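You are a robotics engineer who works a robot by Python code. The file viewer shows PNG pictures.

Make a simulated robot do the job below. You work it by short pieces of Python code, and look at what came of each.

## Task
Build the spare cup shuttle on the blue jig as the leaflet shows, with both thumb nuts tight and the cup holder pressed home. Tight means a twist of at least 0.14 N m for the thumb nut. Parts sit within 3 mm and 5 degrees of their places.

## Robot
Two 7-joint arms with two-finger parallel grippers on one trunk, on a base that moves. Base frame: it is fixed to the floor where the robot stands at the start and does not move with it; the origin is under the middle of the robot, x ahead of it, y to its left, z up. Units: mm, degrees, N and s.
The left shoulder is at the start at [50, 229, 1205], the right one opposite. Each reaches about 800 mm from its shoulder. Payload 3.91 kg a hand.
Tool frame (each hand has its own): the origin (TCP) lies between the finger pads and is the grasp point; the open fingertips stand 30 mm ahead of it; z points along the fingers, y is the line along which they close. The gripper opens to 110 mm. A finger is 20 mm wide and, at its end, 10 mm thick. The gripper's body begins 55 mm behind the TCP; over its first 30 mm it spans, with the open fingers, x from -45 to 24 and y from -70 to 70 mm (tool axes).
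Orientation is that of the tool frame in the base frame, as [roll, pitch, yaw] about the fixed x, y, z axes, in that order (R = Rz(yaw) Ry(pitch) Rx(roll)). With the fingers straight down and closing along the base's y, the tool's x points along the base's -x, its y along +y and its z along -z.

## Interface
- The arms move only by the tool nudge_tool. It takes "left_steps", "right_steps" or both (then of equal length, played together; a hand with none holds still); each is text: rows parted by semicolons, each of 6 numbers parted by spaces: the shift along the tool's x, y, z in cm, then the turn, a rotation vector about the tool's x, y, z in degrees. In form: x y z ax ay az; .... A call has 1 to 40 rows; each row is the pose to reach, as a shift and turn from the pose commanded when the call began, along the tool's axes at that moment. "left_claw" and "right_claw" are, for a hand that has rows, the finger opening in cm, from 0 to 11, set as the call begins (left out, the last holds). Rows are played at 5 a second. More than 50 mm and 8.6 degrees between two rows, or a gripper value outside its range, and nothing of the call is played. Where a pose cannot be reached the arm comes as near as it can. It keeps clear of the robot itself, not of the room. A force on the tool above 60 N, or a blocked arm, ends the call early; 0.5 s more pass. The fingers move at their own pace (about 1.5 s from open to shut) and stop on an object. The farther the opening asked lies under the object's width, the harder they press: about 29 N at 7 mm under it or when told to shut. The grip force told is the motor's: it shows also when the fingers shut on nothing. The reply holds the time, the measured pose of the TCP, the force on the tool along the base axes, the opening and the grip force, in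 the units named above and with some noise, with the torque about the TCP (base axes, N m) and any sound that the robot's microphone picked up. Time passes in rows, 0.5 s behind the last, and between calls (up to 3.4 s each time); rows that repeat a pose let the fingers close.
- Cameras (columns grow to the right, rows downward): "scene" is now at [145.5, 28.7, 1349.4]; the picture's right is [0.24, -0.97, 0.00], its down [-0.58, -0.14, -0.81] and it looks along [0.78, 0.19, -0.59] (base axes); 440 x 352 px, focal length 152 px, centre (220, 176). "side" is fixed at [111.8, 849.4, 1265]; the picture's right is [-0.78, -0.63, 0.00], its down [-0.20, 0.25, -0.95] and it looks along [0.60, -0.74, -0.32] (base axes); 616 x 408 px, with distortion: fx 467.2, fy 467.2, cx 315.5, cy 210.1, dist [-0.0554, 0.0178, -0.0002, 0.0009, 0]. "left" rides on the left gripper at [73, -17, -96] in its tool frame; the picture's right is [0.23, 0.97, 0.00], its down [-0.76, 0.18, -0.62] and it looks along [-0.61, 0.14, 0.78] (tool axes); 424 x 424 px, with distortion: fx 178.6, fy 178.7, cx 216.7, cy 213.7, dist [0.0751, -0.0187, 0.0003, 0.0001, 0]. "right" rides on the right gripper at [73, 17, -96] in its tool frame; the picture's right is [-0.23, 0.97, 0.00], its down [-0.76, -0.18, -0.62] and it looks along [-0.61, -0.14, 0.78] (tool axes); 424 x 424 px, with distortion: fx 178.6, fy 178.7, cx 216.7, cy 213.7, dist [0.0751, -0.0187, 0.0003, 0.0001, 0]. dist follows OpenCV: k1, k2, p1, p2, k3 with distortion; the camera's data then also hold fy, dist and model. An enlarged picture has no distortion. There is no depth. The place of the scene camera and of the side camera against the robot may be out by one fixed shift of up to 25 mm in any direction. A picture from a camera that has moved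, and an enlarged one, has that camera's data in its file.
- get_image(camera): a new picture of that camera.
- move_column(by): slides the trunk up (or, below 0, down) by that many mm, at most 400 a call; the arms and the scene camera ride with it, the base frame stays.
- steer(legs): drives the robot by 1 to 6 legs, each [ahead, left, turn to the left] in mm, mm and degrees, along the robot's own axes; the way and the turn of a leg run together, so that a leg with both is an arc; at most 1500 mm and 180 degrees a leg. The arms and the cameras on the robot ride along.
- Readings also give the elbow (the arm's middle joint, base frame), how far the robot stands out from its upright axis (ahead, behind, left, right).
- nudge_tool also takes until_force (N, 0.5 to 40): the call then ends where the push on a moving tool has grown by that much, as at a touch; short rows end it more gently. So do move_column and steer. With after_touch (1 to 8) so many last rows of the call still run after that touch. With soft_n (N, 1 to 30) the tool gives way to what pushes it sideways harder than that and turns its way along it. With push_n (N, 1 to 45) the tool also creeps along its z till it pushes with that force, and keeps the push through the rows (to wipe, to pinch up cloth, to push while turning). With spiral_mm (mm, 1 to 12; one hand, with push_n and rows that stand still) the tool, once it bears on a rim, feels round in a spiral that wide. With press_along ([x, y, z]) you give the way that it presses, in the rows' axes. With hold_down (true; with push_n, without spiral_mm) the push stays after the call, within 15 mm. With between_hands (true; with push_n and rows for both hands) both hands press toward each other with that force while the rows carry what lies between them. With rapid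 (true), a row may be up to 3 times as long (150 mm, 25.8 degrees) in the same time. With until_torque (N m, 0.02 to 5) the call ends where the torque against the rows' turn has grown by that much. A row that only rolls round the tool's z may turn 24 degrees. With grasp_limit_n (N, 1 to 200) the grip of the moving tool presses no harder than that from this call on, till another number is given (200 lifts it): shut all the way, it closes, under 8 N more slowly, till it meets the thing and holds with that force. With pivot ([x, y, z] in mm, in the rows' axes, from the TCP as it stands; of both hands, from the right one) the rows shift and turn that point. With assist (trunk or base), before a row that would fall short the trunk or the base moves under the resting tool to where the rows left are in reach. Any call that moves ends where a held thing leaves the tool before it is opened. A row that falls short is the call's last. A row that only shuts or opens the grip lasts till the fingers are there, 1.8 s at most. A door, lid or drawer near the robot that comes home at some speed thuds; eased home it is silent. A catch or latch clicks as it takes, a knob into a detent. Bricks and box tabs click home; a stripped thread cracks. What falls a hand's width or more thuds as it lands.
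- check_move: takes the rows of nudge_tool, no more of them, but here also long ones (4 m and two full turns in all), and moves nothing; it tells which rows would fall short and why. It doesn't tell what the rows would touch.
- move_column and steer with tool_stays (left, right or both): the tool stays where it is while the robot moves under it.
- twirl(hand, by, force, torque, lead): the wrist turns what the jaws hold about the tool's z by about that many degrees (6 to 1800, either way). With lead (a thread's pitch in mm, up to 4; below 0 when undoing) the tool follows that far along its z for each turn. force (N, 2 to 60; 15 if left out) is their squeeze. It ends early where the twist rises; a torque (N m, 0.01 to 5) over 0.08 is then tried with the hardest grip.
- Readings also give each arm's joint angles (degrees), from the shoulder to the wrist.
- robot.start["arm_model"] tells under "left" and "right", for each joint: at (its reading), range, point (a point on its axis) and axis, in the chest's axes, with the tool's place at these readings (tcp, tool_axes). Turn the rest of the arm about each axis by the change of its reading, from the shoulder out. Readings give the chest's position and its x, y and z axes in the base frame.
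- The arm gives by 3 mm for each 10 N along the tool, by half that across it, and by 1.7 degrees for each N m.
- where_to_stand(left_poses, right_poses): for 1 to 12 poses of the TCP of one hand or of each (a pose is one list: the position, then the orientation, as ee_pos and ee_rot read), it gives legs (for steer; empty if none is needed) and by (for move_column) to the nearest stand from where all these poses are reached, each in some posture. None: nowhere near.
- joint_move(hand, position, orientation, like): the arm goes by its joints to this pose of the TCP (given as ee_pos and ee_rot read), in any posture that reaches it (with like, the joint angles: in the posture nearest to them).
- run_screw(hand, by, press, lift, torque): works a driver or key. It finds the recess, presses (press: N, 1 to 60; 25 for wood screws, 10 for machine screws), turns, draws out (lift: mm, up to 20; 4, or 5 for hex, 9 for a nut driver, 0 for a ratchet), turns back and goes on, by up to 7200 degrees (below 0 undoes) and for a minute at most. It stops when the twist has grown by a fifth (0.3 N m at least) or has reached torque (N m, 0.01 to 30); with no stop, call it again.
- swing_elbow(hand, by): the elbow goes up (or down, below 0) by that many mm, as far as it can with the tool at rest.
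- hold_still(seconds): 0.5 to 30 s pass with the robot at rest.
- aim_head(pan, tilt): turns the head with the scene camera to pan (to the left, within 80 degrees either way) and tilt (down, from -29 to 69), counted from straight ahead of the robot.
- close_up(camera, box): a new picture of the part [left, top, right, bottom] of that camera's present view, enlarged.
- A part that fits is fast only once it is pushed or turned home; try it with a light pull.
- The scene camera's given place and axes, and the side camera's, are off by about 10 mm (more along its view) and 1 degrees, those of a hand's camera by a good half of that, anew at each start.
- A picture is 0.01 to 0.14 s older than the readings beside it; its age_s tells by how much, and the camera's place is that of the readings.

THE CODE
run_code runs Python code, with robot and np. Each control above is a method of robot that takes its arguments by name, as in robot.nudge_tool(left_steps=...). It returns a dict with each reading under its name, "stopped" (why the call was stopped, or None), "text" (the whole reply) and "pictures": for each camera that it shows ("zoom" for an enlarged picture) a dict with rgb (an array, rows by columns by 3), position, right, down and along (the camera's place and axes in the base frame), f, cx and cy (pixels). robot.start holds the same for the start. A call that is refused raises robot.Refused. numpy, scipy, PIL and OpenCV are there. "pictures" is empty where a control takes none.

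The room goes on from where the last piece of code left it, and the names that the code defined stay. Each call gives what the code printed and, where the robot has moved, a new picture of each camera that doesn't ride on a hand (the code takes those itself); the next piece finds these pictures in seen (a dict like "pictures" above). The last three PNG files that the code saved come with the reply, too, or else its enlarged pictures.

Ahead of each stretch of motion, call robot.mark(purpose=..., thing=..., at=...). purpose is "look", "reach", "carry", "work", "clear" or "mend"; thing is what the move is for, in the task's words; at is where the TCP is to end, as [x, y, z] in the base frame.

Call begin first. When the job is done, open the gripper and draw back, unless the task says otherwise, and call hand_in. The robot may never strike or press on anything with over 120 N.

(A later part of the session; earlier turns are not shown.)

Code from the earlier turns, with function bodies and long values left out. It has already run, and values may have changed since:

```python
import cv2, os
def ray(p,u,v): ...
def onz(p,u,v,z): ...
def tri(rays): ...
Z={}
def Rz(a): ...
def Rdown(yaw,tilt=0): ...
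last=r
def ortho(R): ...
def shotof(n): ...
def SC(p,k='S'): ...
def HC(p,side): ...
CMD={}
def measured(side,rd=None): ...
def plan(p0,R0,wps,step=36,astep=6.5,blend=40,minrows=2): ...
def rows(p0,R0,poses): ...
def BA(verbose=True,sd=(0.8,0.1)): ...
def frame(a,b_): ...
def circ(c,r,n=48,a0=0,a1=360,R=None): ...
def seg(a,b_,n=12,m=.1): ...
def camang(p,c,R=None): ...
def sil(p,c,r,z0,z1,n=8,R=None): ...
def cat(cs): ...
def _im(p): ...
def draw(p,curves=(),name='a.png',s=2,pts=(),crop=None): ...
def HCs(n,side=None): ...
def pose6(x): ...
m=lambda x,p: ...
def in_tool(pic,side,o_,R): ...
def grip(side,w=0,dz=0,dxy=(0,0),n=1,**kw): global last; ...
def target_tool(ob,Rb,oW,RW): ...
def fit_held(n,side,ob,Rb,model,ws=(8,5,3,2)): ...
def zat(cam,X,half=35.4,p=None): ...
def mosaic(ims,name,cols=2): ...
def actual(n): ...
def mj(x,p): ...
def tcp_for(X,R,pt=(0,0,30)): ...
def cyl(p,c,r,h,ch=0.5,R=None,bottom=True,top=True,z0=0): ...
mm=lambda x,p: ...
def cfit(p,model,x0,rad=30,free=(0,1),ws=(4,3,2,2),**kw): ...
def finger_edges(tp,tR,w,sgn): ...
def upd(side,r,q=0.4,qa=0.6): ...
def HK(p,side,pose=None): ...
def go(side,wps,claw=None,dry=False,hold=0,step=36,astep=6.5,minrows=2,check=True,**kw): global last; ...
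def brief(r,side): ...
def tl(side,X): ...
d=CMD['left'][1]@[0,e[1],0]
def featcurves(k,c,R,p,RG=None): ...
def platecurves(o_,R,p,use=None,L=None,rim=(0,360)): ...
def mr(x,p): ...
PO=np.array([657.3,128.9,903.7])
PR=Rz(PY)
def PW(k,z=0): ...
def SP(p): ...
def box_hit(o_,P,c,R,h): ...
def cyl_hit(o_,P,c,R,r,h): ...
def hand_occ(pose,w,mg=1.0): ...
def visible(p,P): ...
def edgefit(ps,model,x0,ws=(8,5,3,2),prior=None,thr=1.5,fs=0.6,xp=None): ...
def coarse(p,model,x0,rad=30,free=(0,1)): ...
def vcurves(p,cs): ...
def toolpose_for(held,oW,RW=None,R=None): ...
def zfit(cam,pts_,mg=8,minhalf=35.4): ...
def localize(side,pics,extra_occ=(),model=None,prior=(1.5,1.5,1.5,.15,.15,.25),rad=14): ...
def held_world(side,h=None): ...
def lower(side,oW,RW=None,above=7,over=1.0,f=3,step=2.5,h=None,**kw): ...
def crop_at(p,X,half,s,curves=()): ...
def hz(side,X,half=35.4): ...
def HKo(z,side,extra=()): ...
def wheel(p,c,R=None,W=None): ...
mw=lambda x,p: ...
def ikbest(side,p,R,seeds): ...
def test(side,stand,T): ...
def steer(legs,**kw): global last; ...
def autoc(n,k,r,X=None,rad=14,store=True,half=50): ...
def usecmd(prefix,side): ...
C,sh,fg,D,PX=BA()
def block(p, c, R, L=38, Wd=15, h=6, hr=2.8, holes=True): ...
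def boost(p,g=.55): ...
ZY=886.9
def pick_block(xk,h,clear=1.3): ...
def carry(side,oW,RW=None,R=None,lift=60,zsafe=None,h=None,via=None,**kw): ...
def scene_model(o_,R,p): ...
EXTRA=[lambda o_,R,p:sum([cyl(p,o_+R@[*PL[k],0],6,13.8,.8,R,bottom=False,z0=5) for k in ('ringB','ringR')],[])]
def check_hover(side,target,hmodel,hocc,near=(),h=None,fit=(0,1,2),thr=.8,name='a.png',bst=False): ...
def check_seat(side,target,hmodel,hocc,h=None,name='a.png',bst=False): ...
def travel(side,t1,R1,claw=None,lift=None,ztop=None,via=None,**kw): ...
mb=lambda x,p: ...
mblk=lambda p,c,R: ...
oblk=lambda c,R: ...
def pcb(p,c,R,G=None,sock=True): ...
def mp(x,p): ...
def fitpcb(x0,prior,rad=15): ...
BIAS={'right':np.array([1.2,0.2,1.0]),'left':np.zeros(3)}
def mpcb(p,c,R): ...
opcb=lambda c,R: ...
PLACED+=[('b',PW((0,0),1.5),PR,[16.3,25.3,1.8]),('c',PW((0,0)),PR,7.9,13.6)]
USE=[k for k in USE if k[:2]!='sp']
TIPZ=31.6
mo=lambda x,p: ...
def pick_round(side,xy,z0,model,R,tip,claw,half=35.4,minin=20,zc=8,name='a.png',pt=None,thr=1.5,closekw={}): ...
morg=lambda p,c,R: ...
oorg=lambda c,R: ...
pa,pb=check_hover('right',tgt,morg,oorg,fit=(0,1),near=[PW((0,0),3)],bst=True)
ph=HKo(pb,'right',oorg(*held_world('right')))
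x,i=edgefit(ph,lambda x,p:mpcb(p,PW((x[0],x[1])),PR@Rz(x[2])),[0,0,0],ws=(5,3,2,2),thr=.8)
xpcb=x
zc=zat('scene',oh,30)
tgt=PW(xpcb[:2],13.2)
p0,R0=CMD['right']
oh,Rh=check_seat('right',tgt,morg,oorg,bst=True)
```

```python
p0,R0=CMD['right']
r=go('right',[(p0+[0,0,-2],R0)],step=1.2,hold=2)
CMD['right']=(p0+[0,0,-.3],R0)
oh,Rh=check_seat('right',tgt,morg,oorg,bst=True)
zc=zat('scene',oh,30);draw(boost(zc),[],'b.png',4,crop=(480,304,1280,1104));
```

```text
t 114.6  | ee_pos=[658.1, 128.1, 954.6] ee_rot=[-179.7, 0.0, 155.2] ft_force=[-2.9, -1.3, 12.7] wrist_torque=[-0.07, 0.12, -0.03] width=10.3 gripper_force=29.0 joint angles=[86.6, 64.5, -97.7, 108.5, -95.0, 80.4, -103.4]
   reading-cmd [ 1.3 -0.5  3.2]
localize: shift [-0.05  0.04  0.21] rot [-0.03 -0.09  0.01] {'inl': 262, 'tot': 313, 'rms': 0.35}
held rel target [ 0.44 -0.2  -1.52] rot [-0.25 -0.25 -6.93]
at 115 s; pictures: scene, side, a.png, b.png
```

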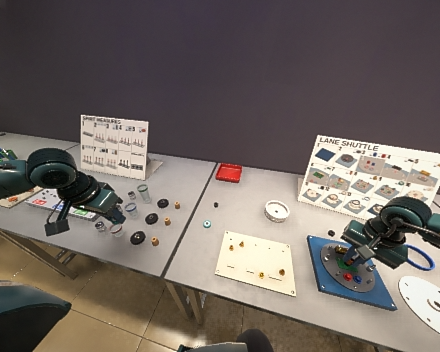

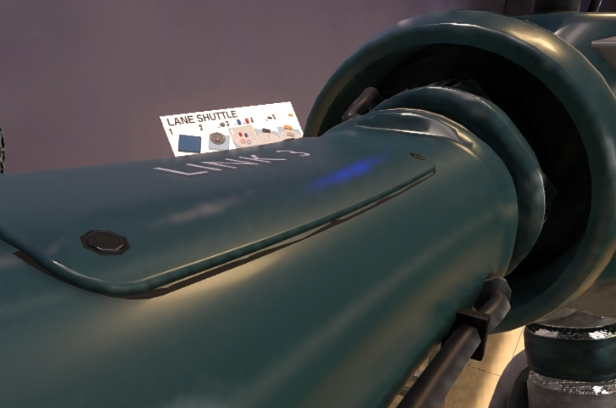

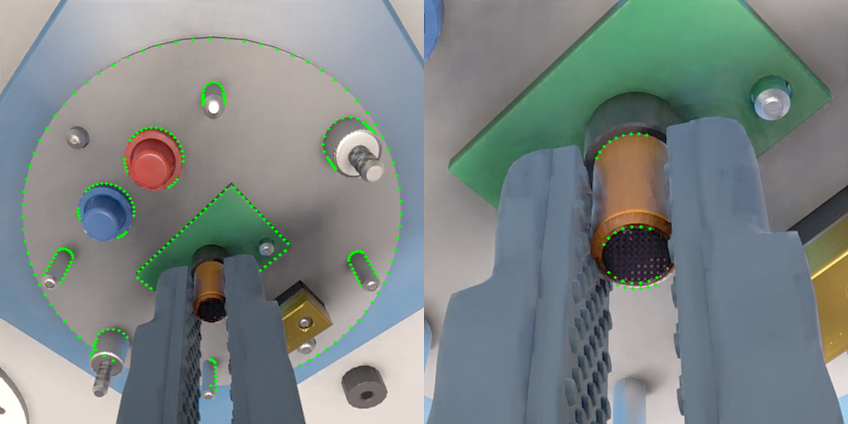

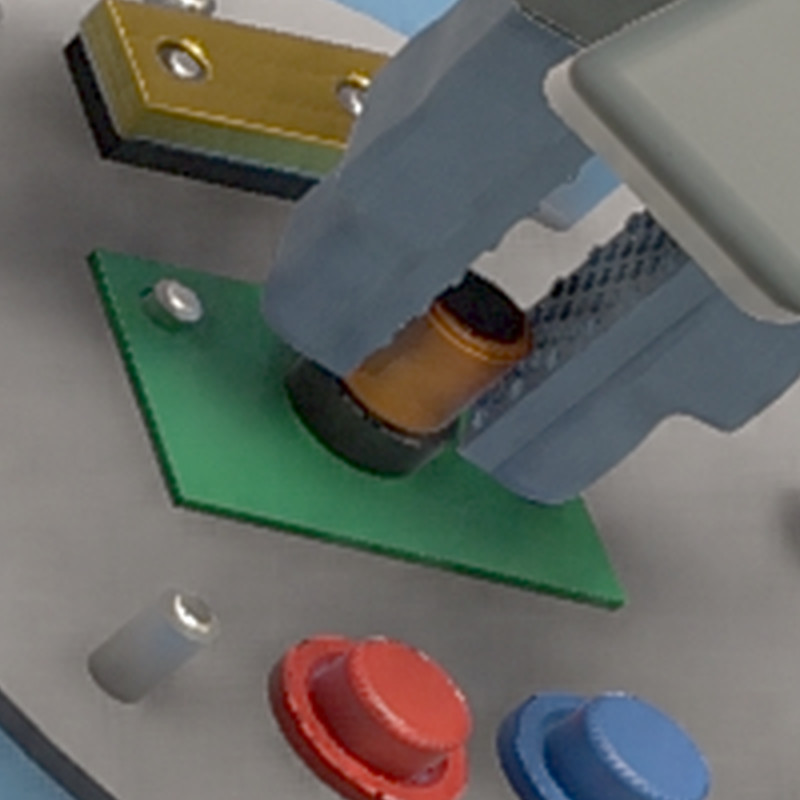

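```python
robot.mark(purpose='clear',thing='orange plug',at=(CMD['right'][0]+[0,0,45]).round().tolist())
pz=CMD['right'][0].copy();r=grip('right',20,dz=4.6,dxy=(-.4,-.2),n=1);CMD['right']=(pz,CMD['right'][1])
PLACED[:]=PLACED[:-2]+[('b',PW((0,0),1.2),PR,[15.5,24.5,1.2]),('c',PW((0,0)),PR,7.9,12.6),('c',PW((0,0)),PR,6.4,34)]
BU=dict(rf=8.,hf=2.5,r=5.5,h=14.7,rb=3.3)
def bush(p,c,R,G=None):
    G=G or BU;a=camang(p,c,R);t=c+R[:,2]*G['h']
    return [circ(c+R[:,2]*.25,G['rf']-.05,18,a-80,a+80,R),circ(t,G['rb'],24,R=R),circ(t-R[:,2]*.55,G['r']-.1,14,a+105,a+255,R)]+sil(p,c,G['r'],G['hf']+3,G['h']-1,6,R)+sil(p,c,G['rf'],.4,G['hf']-.4,2,R)
def hover_round(side,k,X,R,top,claw,thing,tip,model,z0,ztop=None,half=35.4):
    h=np.r_[X[:2],top+TIPZ+13];robot.mark(purpose='reach',thing=thing,at=[*X[:2].round().tolist(),round(z0+tip+TIPZ)])
    travel(side,h,R,claw=claw,ztop=ztop)
    p=HKo(hz(side,[*X[:2],(top+z0)/2],half),side);md=lambda x,p:model(p,np.array([x[0],x[1],z0]),np.eye(3))
    x,i=cfit(p,md,X[:2],rad=24);print('hover fit',x,x-X[:2],i);return x,p
ZTOP=PO[2]+34+20+TIPZ
x,p=hover_round('right','b3',PX['b3'],Rdown(-12),901.6,20,'bushing',5,bush,ZY,ZTOP)
mb=lambda x,p:bush(p,np.array([x[0],x[1],ZY]),np.eye(3),dict(rf=x[2],hf=2.5,r=x[3],h=x[4],rb=x[5]))
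xx,i=edgefit(p,mb,[*x,8,5.5,14.7,3.3],ws=(5,3,2,2));print(xx,i)
zc=zat('scene',PW((0,0),15),30)
mosaic([draw(p,mb(xx,p),None,2),draw(zc,[],None,2)],'a.png')
```

```text
t 115.5  | ee_pos=[658.3, 128.9, 953.7] ee_rot=[-179.7, 0.0, 155.2] ft_force=[-0.8, -0.6, 0.3] wrist_torque=[0.0, -0.01, -0.05] width=19.5 gripper_force=0.0 joint angles=[86.5, 64.7, -97.7, 108.9, -95.2, 80.4, -103.3]
t 118.5  | ee_pos=[612.8, 442.8, 947.5] ee_rot=[-179.9, -0.5, 167.8] ft_force=[-0.6, -0.8, -0.1] wrist_torque=[0.0, 0.01, -0.01] width=19.5 gripper_force=0.2 joint angles=[84.1, 13.6, -96.1, 94.1, -95.9, 82.9, -79.7]
   reading-cmd [ 1.3 -0.5  1.7]
hover fit [611.   442.88] [-0.6   0.28] {'inl': 66, 'tot': 72, 'rms': 0.32}
[611.1  442.83   8.01   5.49  14.44   3.3 ] {'inl': 67, 'tot': 72, 'rms': 0.16}
at 119 s; pictures: scene, side, a.png
```

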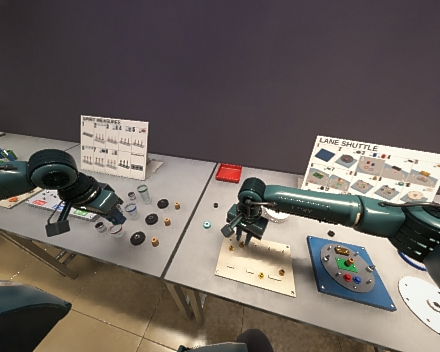

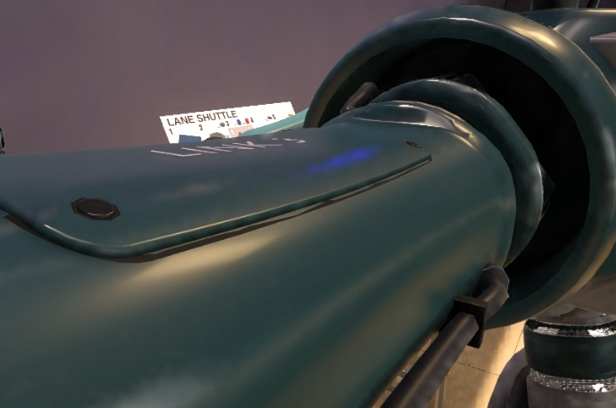

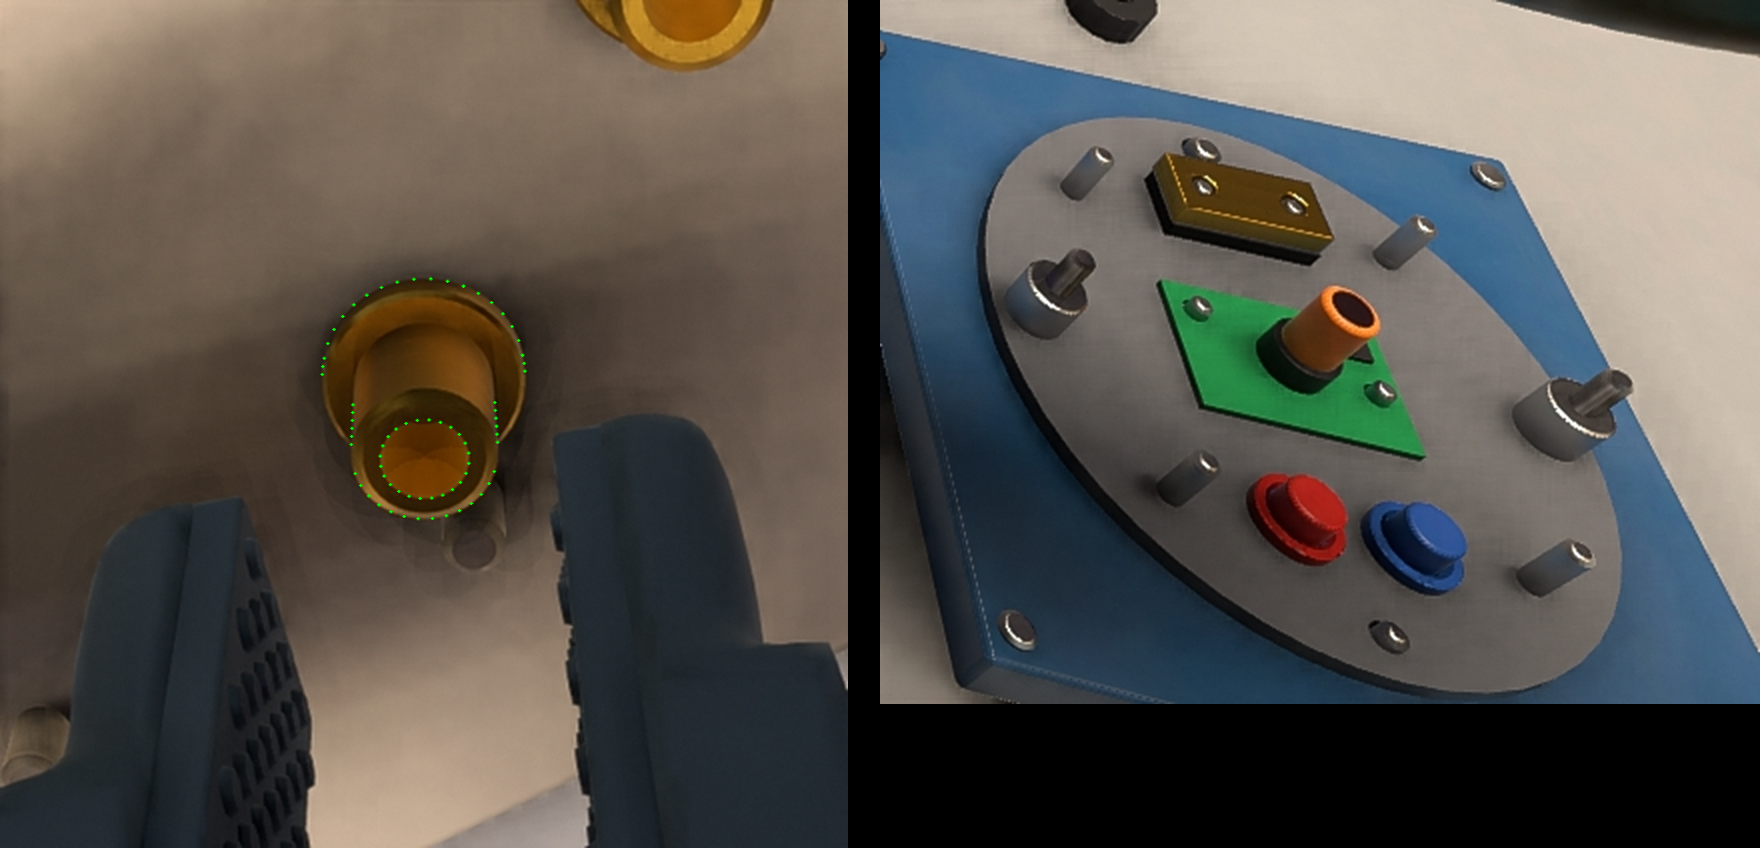

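```python
BU['h']=14.5
obush=lambda c,R:[('c',c,R,8.4,2.9),('c',c,R,5.9,15)]
RB=Rdown(-70)
def bush_to(pin,R=RB):
    global tgt
    tgt=PW(pin);robot.mark(purpose='carry',thing='bushing',at=(tgt+[0,0,37]).round().tolist())
    carry('right',tgt+[0,0,24]+BIAS['right'],R=R,hold=2,zsafe=PO[2]+54)
    return check_hover('right',tgt,bush,obush,fit=(0,1),name='b.png')
held=pick_round('right',xx[:2],ZY,bush,Rdown(-12),5,None)
pa,pb=bush_to('wp_fl')
```

```text
t 119.4  | ee_pos=[611.8, 441.6, 923.7] ee_rot=[179.6, -0.2, 167.8] ft_force=[-0.8, -0.2, 1.6] wrist_torque=[0.0, -0.02, 0.01] width=19.5 gripper_force=0.1 joint angles=[81.9, 13.4, -97.9, 93.7, -98.6, 80.5, -79.3]
   reading-cmd [ 0.3 -1.2  0.3]
[610.76 443.32] {'inl': 65, 'tot': 67, 'rms': 0.3} [ 0.64  0.81 36.73]
t 120.4  | ee_pos=[612.9, 442.8, 924.7] ee_rot=[179.6, -0.2, 167.8] ft_force=[-0.9, -0.5, 0.3] wrist_torque=[0.04, 0.01, 0.0] width=10.0 gripper_force=29.3 joint angles=[81.9, 13.3, -97.9, 93.5, -98.5, 80.6, -79.4]
[611.06 443.13] {'inl': 32, 'tot': 33, 'rms': 0.28} [ 0.31 -0.13 36.73]
t 123.7  | ee_pos=[693.0, 171.8, 964.7] ee_rot=[179.7, 0.0, 110.0] ft_force=[0.5, 0.7, 0.5] wrist_torque=[-0.01, -0.01, -0.03] width=10.0 gripper_force=28.6 joint angles=[87.0, 54.9, -95.5, 101.0, -93.3, 82.3, -56.7]
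   reading-cmd [ 0.9 -0.4 -0.6]
localize: shift [ 0.29  0.18 -0.91] rot [ 0.05 -0.06  0.01] {'inl': 273, 'tot': 295, 'rms': 0.36}
held refit [-0.01  0.    0.  ] {'inl': 31, 'tot': 33, 'rms': 0.39}
held rel target [ 1.72 -0.07 23.54] rot [  0.11  -0.02 -64.91]
at 124 s; pictures: scene, side, a.png, b.png
```

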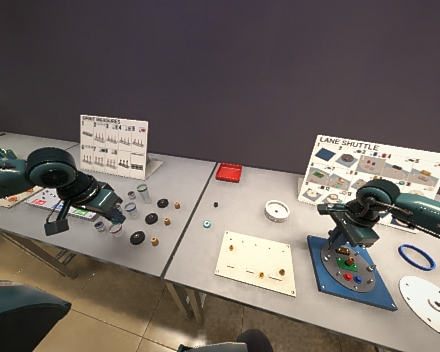

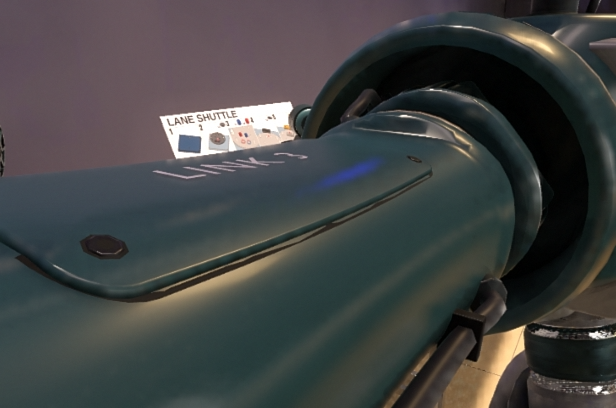

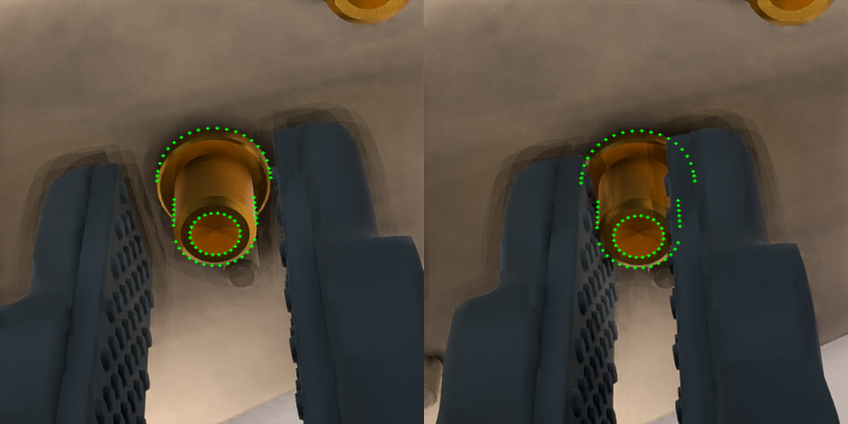

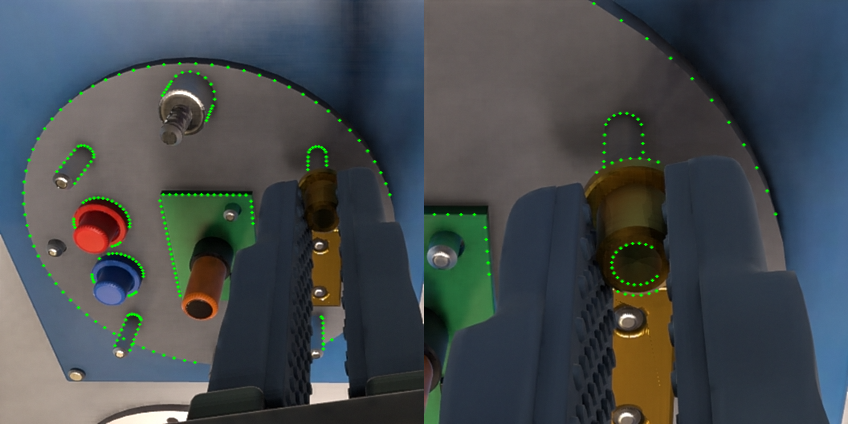

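```python
def bush_down():
    lower('right',tgt,None,above=21.3,over=.6,f=9,step=2.8)
    return check_seat('right',tgt,bush,obush)
oh,Rh=bush_down()
```

```text
t 126.2  | ee_pos=[690.8, 172.8, 941.8] ee_rot=[179.7, 0.0, 110.0] ft_force=[0.1, 0.1, 1.6] wrist_torque=[0.01, 0.02, 0.0] width=10.0 gripper_force=29.1 joint angles=[84.4, 54.6, -96.5, 100.6, -95.3, 79.6, -56.5]
   reading-cmd [-0.1  0.6  2.2]
localize: shift [-0.3  -0.02  0.58] rot [ 0.02 -0.05 -0.01] {'inl': 214, 'tot': 219, 'rms': 0.37}
held rel target [-0.27  0.14  0.4 ] rot [  0.17  -0.02 -64.91]
at 126 s; pictures: scene, side, a.png
```

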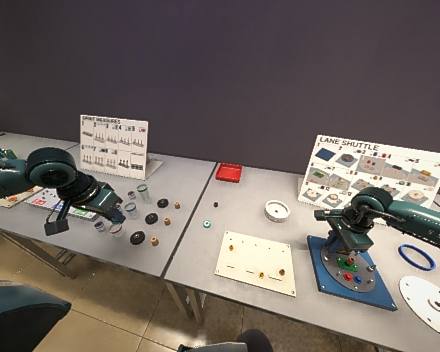

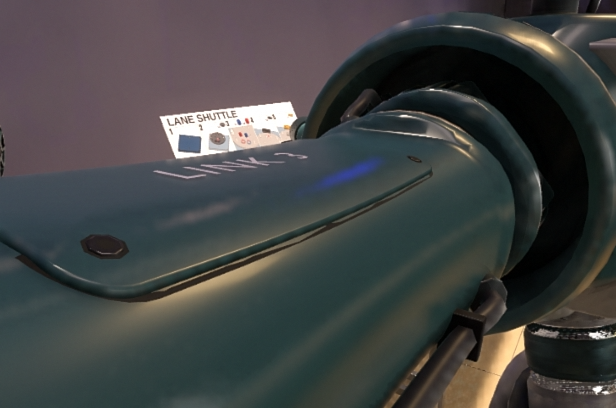

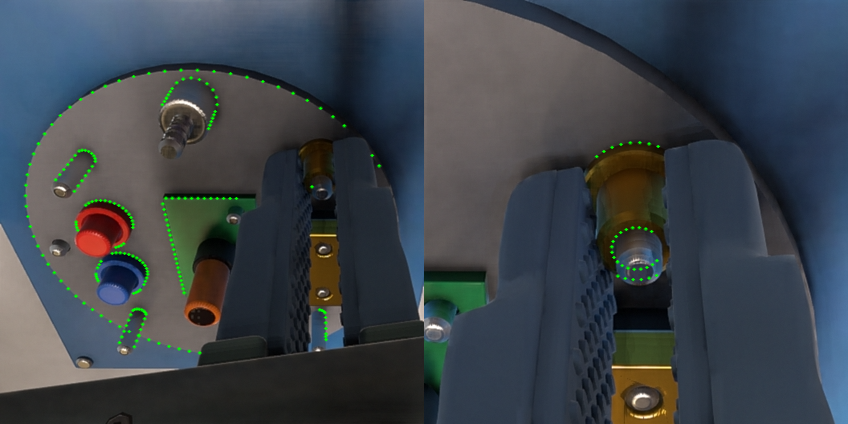

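```python
def bush_release(pin):
    global USE
    robot.mark(purpose='clear',thing='bushing',at=(CMD['right'][0]+[0,0,45]).round().tolist())
    grip('right',19,dz=0.3,n=1)
    PLACED.extend([('c',PW(pin),PR,8.3,2.8),('c',PW(pin),PR,5.8,14.8),('c',PW(pin),PR,3.3,20)]);USE=[k for k in USE if k!=pin]
def bush_fetch(k,tip):
    global held
    x,p=hover_round('right',k,PX[k],RB,901.6,None,'bushing',tip,bush,ZY,ZTOP)
    assert np.linalg.norm(x-PX[k][:2])<3.5
    held=pick_round('right',x,ZY,bush,RB,tip,None)
BIAS['right']=np.array([-.3,0,.8])
bush_release('wp_fl');bush_fetch('b4',5);pa,pb=bush_to('wp_fr')
```

```text
t 126.8  | ee_pos=[690.7, 172.8, 941.7] ee_rot=[179.7, 0.0, 110.0] ft_force=[0.4, -0.1, 0.2] wrist_torque=[0.01, 0.02, -0.01] width=18.9 gripper_force=0.0 joint angles=[84.4, 54.6, -96.5, 100.6, -95.3, 79.6, -56.5]
t 129.8  | ee_pos=[588.7, 473.8, 945.8] ee_rot=[-179.6, 0.1, 110.1] ft_force=[-0.5, -0.2, 0.2] wrist_torque=[0.01, -0.01, 0.02] width=18.9 gripper_force=0.0 joint angles=[84.1, 7.9, -96.2, 93.3, -95.9, 83.6, -17.1]
   reading-cmd [ 0.4  1.4 -0.5]
hover fit [587.16 472.26] [-0.71 -0.17] {'inl': 68, 'tot': 72, 'rms': 0.39}
t 130.9  | ee_pos=[587.6, 471.5, 924.2] ee_rot=[179.9, 0.1, 110.1] ft_force=[0.4, 0.2, 0.8] wrist_torque=[-0.01, 0.01, 0.01] width=18.9 gripper_force=0.0 joint angles=[82.2, 8.0, -98.0, 93.0, -98.4, 81.5, -16.9]
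   reading-cmd [ 1.  -0.3  0.7]
[587.17 472.6 ] {'inl': 63, 'tot': 69, 'rms': 0.26} [ 0.6  -0.23 36.87]
t 131.6  | ee_pos=[587.5, 471.6, 924.1] ee_rot=[179.9, 0.1, 110.1] ft_force=[-0.5, -0.7, -0.1] wrist_torque=[0.0, -0.01, 0.01] width=9.9 gripper_force=29.9 joint angles=[82.2, 8.0, -98.0, 93.0, -98.4, 81.5, -16.9]
[587.36 472.32] {'inl': 33, 'tot': 33, 'rms': 0.32} [ 0.28 -0.14 36.87]
t 135.3  | ee_pos=[699.1, 93.2, 964.7] ee_rot=[180.0, -0.2, 109.7] ft_force=[0.6, 0.6, -1.2] wrist_torque=[0.0, -0.01, -0.03] width=9.9 gripper_force=28.5 joint angles=[86.6, 64.1, -95.3, 98.1, -92.6, 81.8, -68.4]
   reading-cmd [-1.7 -2.5 -0.2]
localize: shift [-1.42  0.34 -1.01] rot [-0.11 -0.18 -0.08] {'inl': 337, 'tot': 370, 'rms': 0.37}
held refit [-0.03 -0.01  0.  ] {'inl': 33, 'tot': 33, 'rms': 0.36}
held rel target [-2.75 -0.86 23.69] rot [-0.   -0.17 -7.31]
at 135 s; pictures: scene, side, a.png, b.png
```

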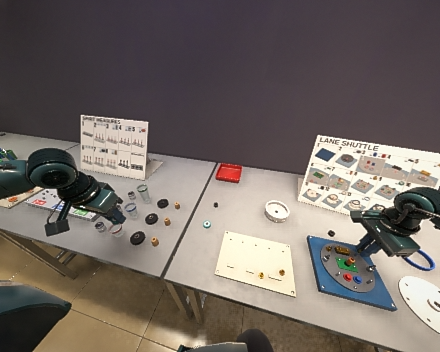

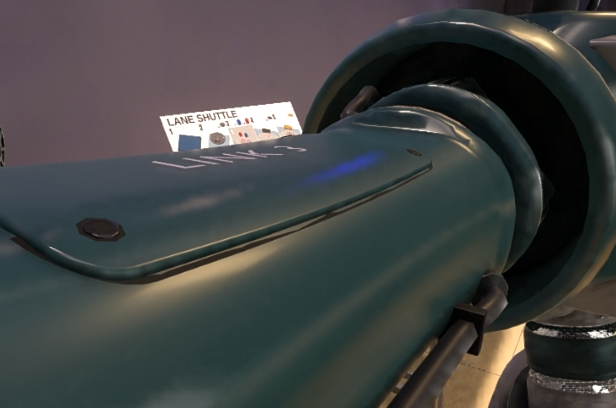

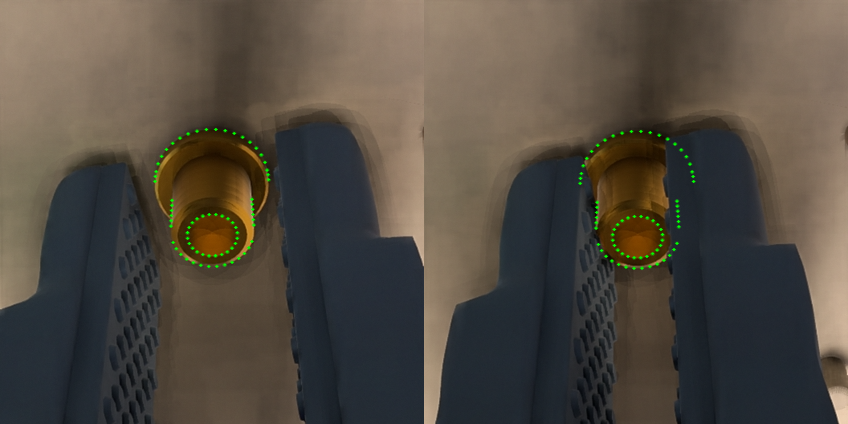

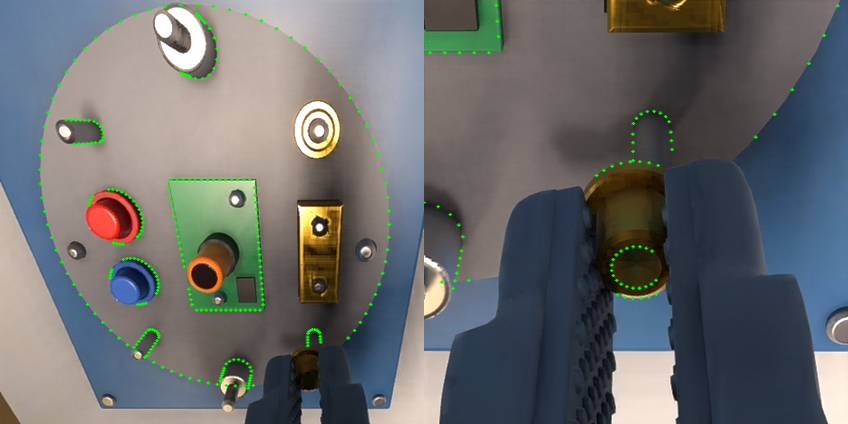

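```python
def refine(side,target,above,hmodel,hocc,RW=None,h=None,lim=2.0,**kw):
    h=h or held;oh,Rh=held_world(side,h)
    if np.linalg.norm((oh-target)[:2])>lim:
        R=CMD[side][1] if RW is None else RW@h['R'].T
        go(side,[toolpose_for(h,target+[0,0,above],R=R)],step=3,hold=1)
        check_hover(side,target,hmodel,hocc,h=h,name='b.png',**kw)
def bush_down():
    refine('right',tgt,21.8,bush,obush,fit=(0,1))
    oh,Rh=held_world('right')
    lower('right',tgt,None,above=min(21.3,oh[2]-tgt[2]-.7),over=.6,f=9,step=2.8)
    return check_seat('right',tgt,bush,obush)
oh,Rh=bush_down()
```

```text
t 136.3  | ee_pos=[701.9, 95.1, 962.3] ee_rot=[180.0, -0.2, 109.7] ft_force=[0.1, 0.4, -0.7] wrist_torque=[0.03, -0.01, -0.01] width=9.9 gripper_force=28.7 joint angles=[86.4, 63.4, -95.3, 97.3, -92.6, 81.7, -68.5]
   reading-cmd [ 1.1  0.  -0. ]
localize: shift [0.19 0.69 0.31] rot [-0.07 -0.11 -0.  ] {'inl': 289, 'tot': 315, 'rms': 0.33}
held refit [-0.   -0.01  0.  ] {'inl': 33, 'tot': 33, 'rms': 0.37}
held rel target [ 0.49  0.62 22.1 ] rot [-0.01 -0.22 -7.32]
t 138.9  | ee_pos=[699.9, 94.7, 941.4] ee_rot=[180.0, -0.2, 109.7] ft_force=[-0.4, -0.8, 2.3] wrist_torque=[-0.02, 0.03, 0.01] width=9.9 gripper_force=29.1 joint angles=[83.9, 63.0, -96.0, 96.6, -94.1, 78.8, -68.5]
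   reading-cmd [-0.6 -0.4  1.7]
localize: shift [-0.07  0.37  0.41] rot [-0.09 -0.09  0.05] {'inl': 257, 'tot': 270, 'rms': 0.4}
held rel target [-0.13  0.29  0.13] rot [-0.06 -0.23 -7.29]
at 139 s; pictures: scene, side, b.png, a.png
```

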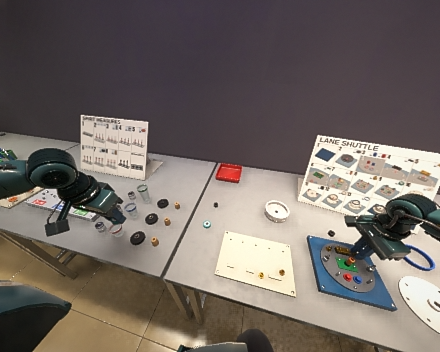

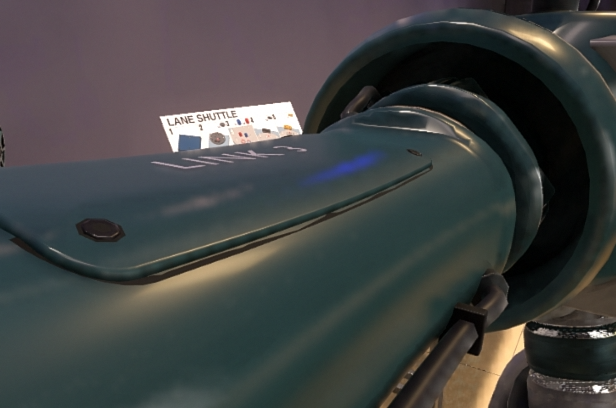

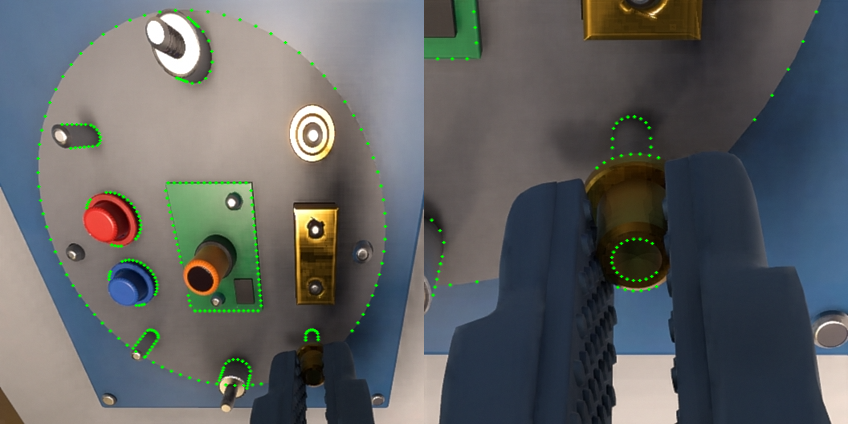

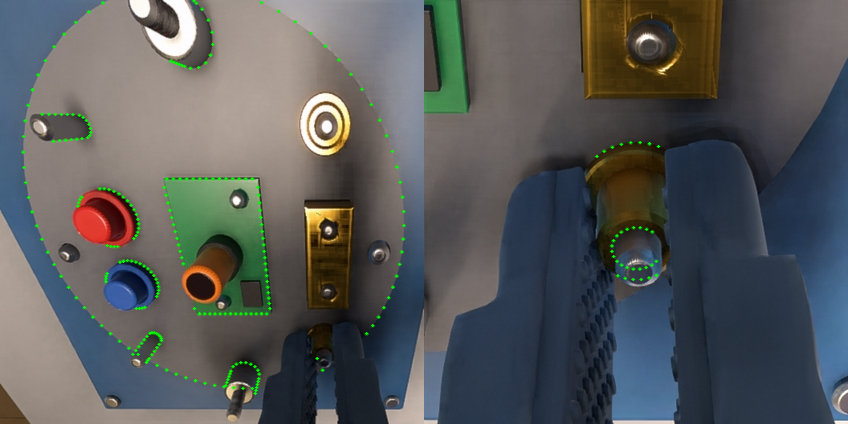

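```python
pL=HCs('L0tray');print('ledges',[onz(pL,u/2,v/2,893).round(0) for u,v in [(160,235),(258,241),(159,250),(257,256),(379,252),(379,266)]])
print('ledge height',tri([ray(pL,258/2,241/2),ray(SC(Z['S18b']),847/2,428/2)]))
BIAS['right']=np.array([.8,0,.8])
bush_release('wp_fr');bush_fetch('b2',7.3);pa,pb=bush_to('wp_nr')
```

```text
ledges [array([551., 310., 893.]), array([546., 344., 893.]), array([558., 310., 893.]), array([553., 345., 893.]), array([541., 387., 893.]), array([548., 389., 893.])]
ledge height (array([544.64, 343.98, 893.9 ]), [np.float64(0.48261279367901627), np.float64(0.4826127936791906)])
t 139.5  | ee_pos=[701.1, 94.9, 938.6] ee_rot=[180.0, -0.1, 109.7] ft_force=[-0.9, 0.2, -0.1] wrist_torque=[0.03, -0.01, 0.0] width=18.7 gripper_force=0.0 joint angles=[83.8, 63.0, -96.1, 96.6, -94.2, 78.7, -68.4]
t 142.5  | ee_pos=[541.9, 363.8, 947.1] ee_rot=[-179.7, -0.2, 110.1] ft_force=[0.0, -0.6, -0.3] wrist_torque=[0.02, -0.02, -0.02] width=18.7 gripper_force=0.1 joint angles=[83.7, 28.4, -97.2, 119.6, -99.5, 83.7, -11.0]
   reading-cmd [-0.  -1.4  0.9]
hover fit [540.7  365.09] [-1.07 -0.05] {'inl': 70, 'tot': 72, 'rms': 0.32}
t 143.5  | ee_pos=[541.4, 365.1, 926.8] ee_rot=[-179.8, -0.4, 110.3] ft_force=[-1.0, -0.4, 0.7] wrist_torque=[-0.01, 0.0, 0.0] width=18.7 gripper_force=0.1 joint angles=[81.5, 28.0, -99.0, 118.6, -102.5, 82.1, -11.1]
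   reading-cmd [ 0.7 -0.2  0.7]
[540.83 364.59] {'inl': 65, 'tot': 68, 'rms': 0.3} [-0.42 -0.23 39.19]
t 144.3  | ee_pos=[541.5, 365.0, 926.7] ee_rot=[-179.8, -0.4, 110.3] ft_force=[0.5, 0.1, 0.3] wrist_torque=[0.02, -0.01, -0.05] width=10.0 gripper_force=29.1 joint angles=[81.5, 28.0, -99.0, 118.6, -102.6, 82.1, -11.1]
[540.89 364.78] {'inl': 33, 'tot': 35, 'rms': 0.3} [-0.25 -0.12 39.19]
t 147.5  | ee_pos=[623.2, 86.5, 966.9] ee_rot=[179.8, 0.0, 109.8] ft_force=[0.0, -1.0, -1.0] wrist_torque=[-0.01, 0.0, 0.02] width=10.0 gripper_force=28.8 joint angles=[83.1, 75.8, -92.5, 116.0, -95.7, 82.3, -62.1]
   reading-cmd [-1.4  0.2 -0.2]
localize: shift [-0.27  0.89 -0.55] rot [-0.05 -0.09 -0.15] {'inl': 300, 'tot': 337, 'rms': 0.42}
held refit [-0.05  0.    0.  ] {'inl': 33, 'tot': 35, 'rms': 0.3}
held rel target [-0.09  0.99 24.14] rot [-0.09 -0.33 -7.36]
at 148 s; pictures: scene, side, a.png, b.png
```

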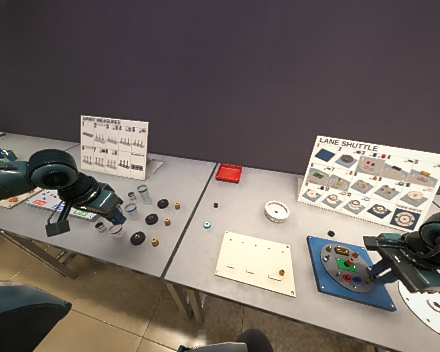

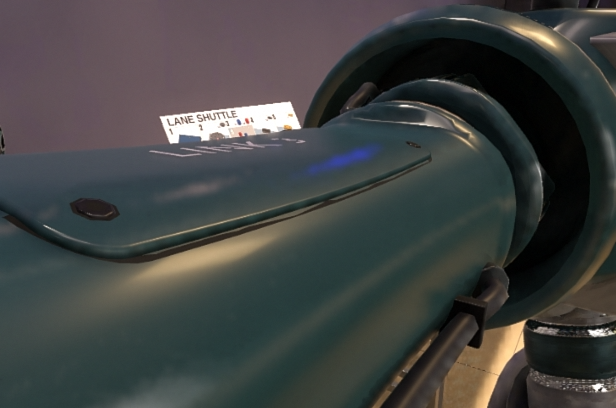

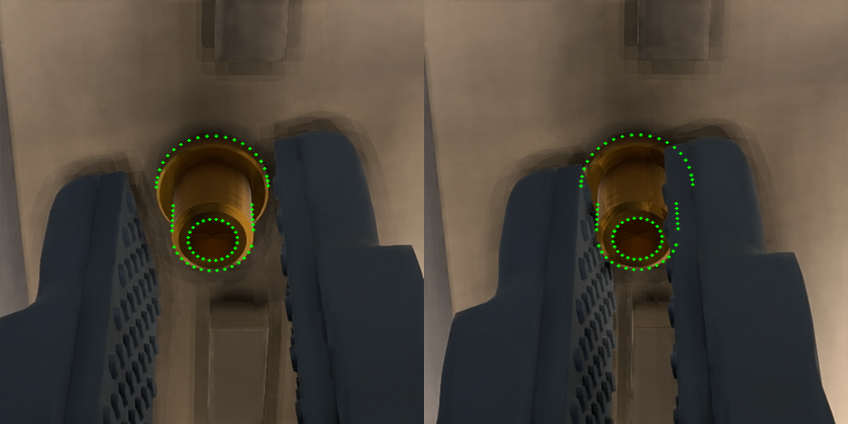

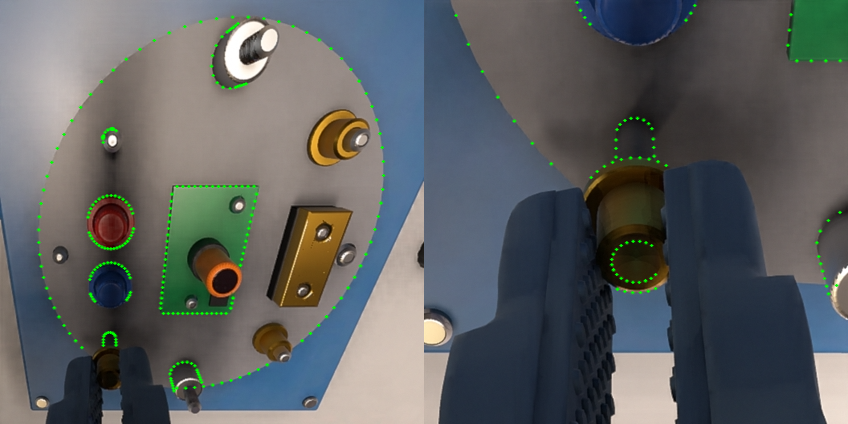

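```python
oh,Rh=bush_down()
assert oh[2]-tgt[2]<1.2
os.replace('a.png','c.png')
bush_release('wp_nr');bush_fetch('b1',8.2);pa,pb=bush_to('wp_nl')
```

```text
t 150.0  | ee_pos=[623.6, 85.8, 942.8] ee_rot=[179.8, 0.0, 109.7] ft_force=[0.2, -0.1, 0.0] wrist_torque=[0.0, -0.05, -0.01] width=10.0 gripper_force=28.9 joint angles=[80.3, 75.1, -93.7, 114.8, -98.0, 78.9, -62.1]
   reading-cmd [ 0.5 -0.1  0.8]
localize: shift [ 0.08 -0.11  0.57] rot [ 0.18 -0.13  0.01] {'inl': 211, 'tot': 260, 'rms': 0.41}
held rel target [0.25 0.   0.13] rot [ 0.14 -0.45 -7.34]
t 150.5  | ee_pos=[623.5, 83.9, 942.8] ee_rot=[179.9, 0.0, 109.7] ft_force=[-0.3, -0.4, -2.0] wrist_torque=[0.03, 0.0, 0.04] width=18.7 gripper_force=0.0 joint angles=[80.3, 75.2, -93.7, 114.7, -97.9, 78.9, -62.3]
t 152.9  | ee_pos=[570.7, 308.2, 946.8] ee_rot=[-179.8, 0.2, 110.2] ft_force=[-0.5, 0.1, 0.1] wrist_torque=[0.02, 0.01, 0.01] width=18.7 gripper_force=0.0 joint angles=[82.8, 39.5, -96.6, 120.5, -100.3, 83.4, -21.2]
   reading-cmd [-0.2 -0.4  0.3]
hover fit [571.36 307.8 ] [-0.33 -0.83] {'inl': 65, 'tot': 72, 'rms': 0.42}
t 153.7  | ee_pos=[570.4, 307.1, 925.6] ee_rot=[-179.8, 0.1, 110.2] ft_force=[1.4, -0.5, 0.6] wrist_torque=[-0.01, 0.01, 0.01] width=18.7 gripper_force=0.0 joint angles=[80.6, 39.4, -98.0, 119.7, -103.1, 81.7, -21.5]
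   reading-cmd [-0.7 -1.  -0.4]
[571.45 307.87] {'inl': 60, 'tot': 67, 'rms': 0.47} [ 0.34  0.56 39.66]
t 154.7  | ee_pos=[572.1, 306.2, 925.9] ee_rot=[-179.8, 0.1, 110.2] ft_force=[0.3, 0.5, -0.1] wrist_torque=[0.01, 0.0, -0.03] width=9.8 gripper_force=29.4 joint angles=[80.7, 39.3, -98.0, 119.5, -103.1, 81.7, -21.6]
[571.12 307.75] {'inl': 27, 'tot': 37, 'rms': 0.35} [ 0.34 -0.35 39.66]
t 157.1  | ee_pos=[615.3, 161.5, 968.4] ee_rot=[-179.8, 0.1, 110.2] ft_force=[0.3, 0.3, -0.2] wrist_torque=[0.02, 0.01, -0.02] width=9.8 gripper_force=28.7 joint angles=[83.7, 65.0, -93.1, 119.3, -96.5, 83.8, -48.5]
   reading-cmd [ 0.3 -1.   0. ]
localize: shift [-0.5   0.3  -1.39] rot [ 0.04 -0.02  0.06] {'inl': 165, 'tot': 182, 'rms': 0.4}
held refit [ 0.01  0.05 -0.  ] {'inl': 33, 'tot': 37, 'rms': 0.47}
held rel target [ 0.41 -0.34 23.43] rot [ 0.01  0.01 -6.88]
at 157 s; pictures: scene, side, c.png, a.png, b.png
```

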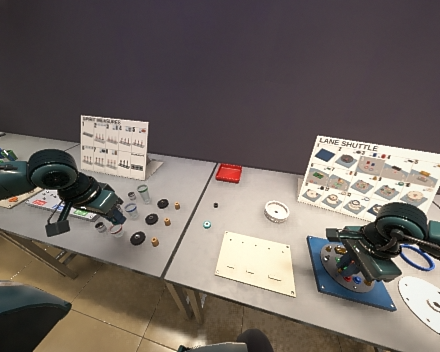

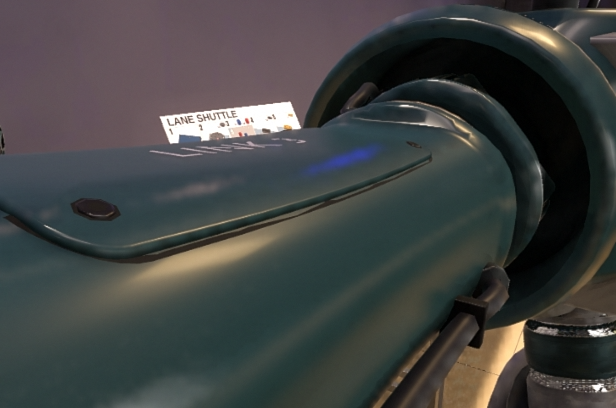

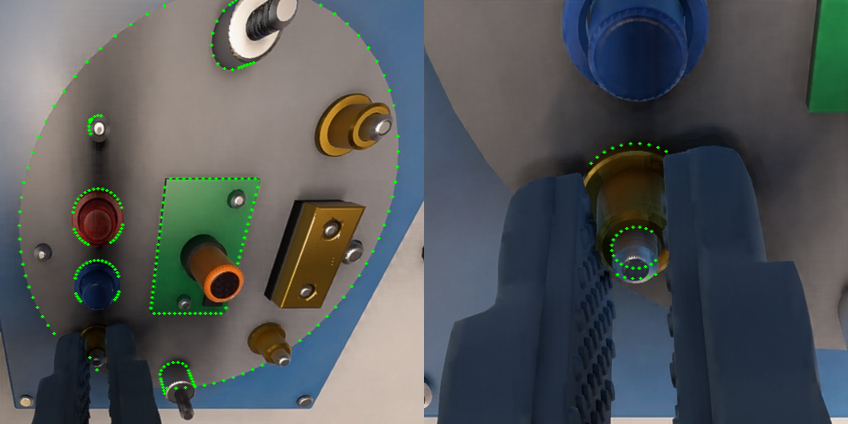

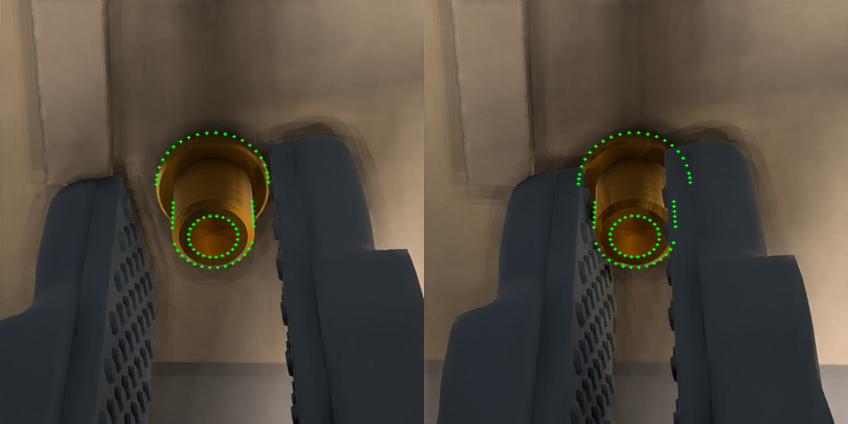

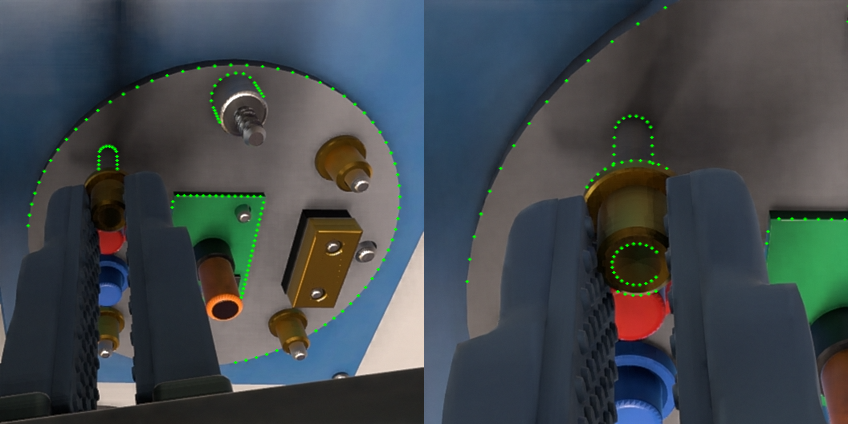

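```python
oh,Rh=bush_down()
assert oh[2]-tgt[2]<1.2
bush_release('wp_nl')
p0,R0=CMD['right']
r=go('right',[(p0+[0,0,48],R0,22),(p0+[25,-45,70],Rdown(-60))],step=30)
robot.mark(purpose='carry',thing='wheel',at=(PW('wp_fl')+[0,0,36]).round().tolist())
x_,y_,h_=last['robot x, y, heading'];d=Rz(-h_)@[250-x_,160-y_,0];print(d)
r=steer([[d[0],d[1],0]])
```

```text
t 158.9 STOP: stopped in row 6 (right hand): the force on the tool changed by as much as was asked; the commanded pose now lies on the row's line, as far along as the tool got | ee_pos=[615.5, 161.0, 961.4] ee_rot=[-179.8, 0.1, 110.2] ft_force=[-0.6, -0.7, 0.0] wrist_torque=[-0.02, 0.05, -0.02] width=9.8 gripper_force=29.1 joint angles=[82.9, 64.9, -93.4, 119.1, -97.3, 83.1, -48.4]
localize: shift [ 0.44 -0.19 -0.62] rot [ 0.01 -0.02 -0.01] {'inl': 144, 'tot': 151, 'rms': 0.38}
held rel target [ 0.52 -0.4  17.18] rot [ 0.02 -0.01 -6.89]
Traceback (most recent call last):
  File "code88", line 3, in <module>
    assert oh[2]-tgt[2]<1.2
           ^^^^^^^^^^^^^^^^
AssertionError
at 159 s; pictures: scene, side, a.png
```

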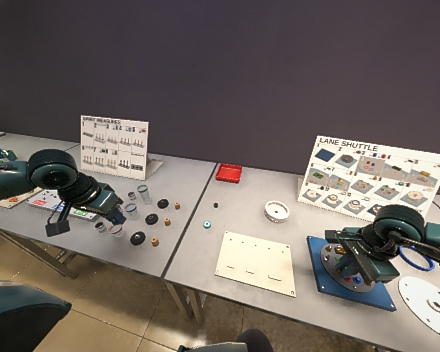

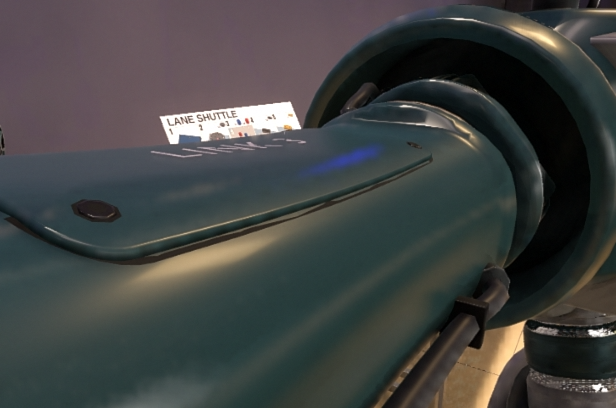

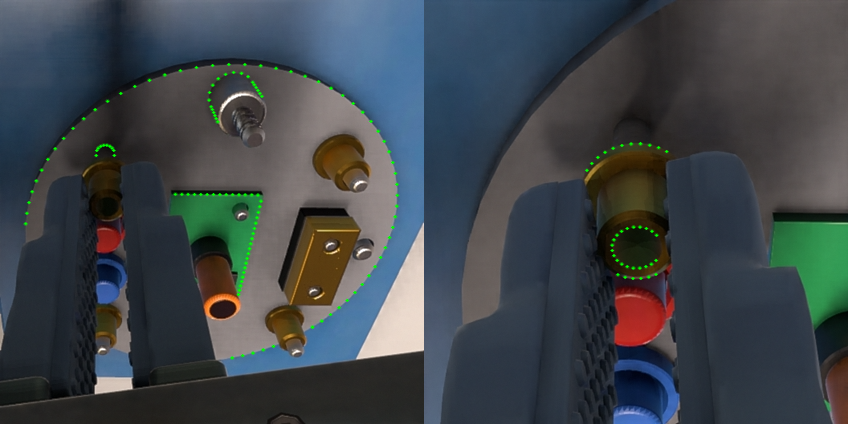

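```python
e=(oh-tgt)*[1,1,0]
lower('right',tgt-0.3*e,None,above=17.2,over=.6,f=10,step=2.5)
oh,Rh=check_seat('right',tgt,bush,obush)
```

```text
t 160.3 STOP: stopped in row 5 (right hand): the force on the tool changed by as much as was asked; the commanded pose now lies on the row's line, as far along as the tool got | ee_pos=[615.1, 161.3, 961.0] ee_rot=[-179.8, 0.1, 110.2] ft_force=[-0.7, -0.1, -0.5] wrist_torque=[-0.02, 0.01, -0.03] width=9.8 gripper_force=28.7 joint angles=[82.6, 64.9, -93.2, 119.2, -97.4, 83.1, -48.4]
localize: shift [ 0.12 -0.18 -0.61] rot [0.01 0.01 0.04] {'inl': 139, 'tot': 147, 'rms': 0.4}
held rel target [-0.03 -0.18 16.78] rot [ 0.02 -0.   -6.85]
at 160 s; pictures: scene, side, a.png
```

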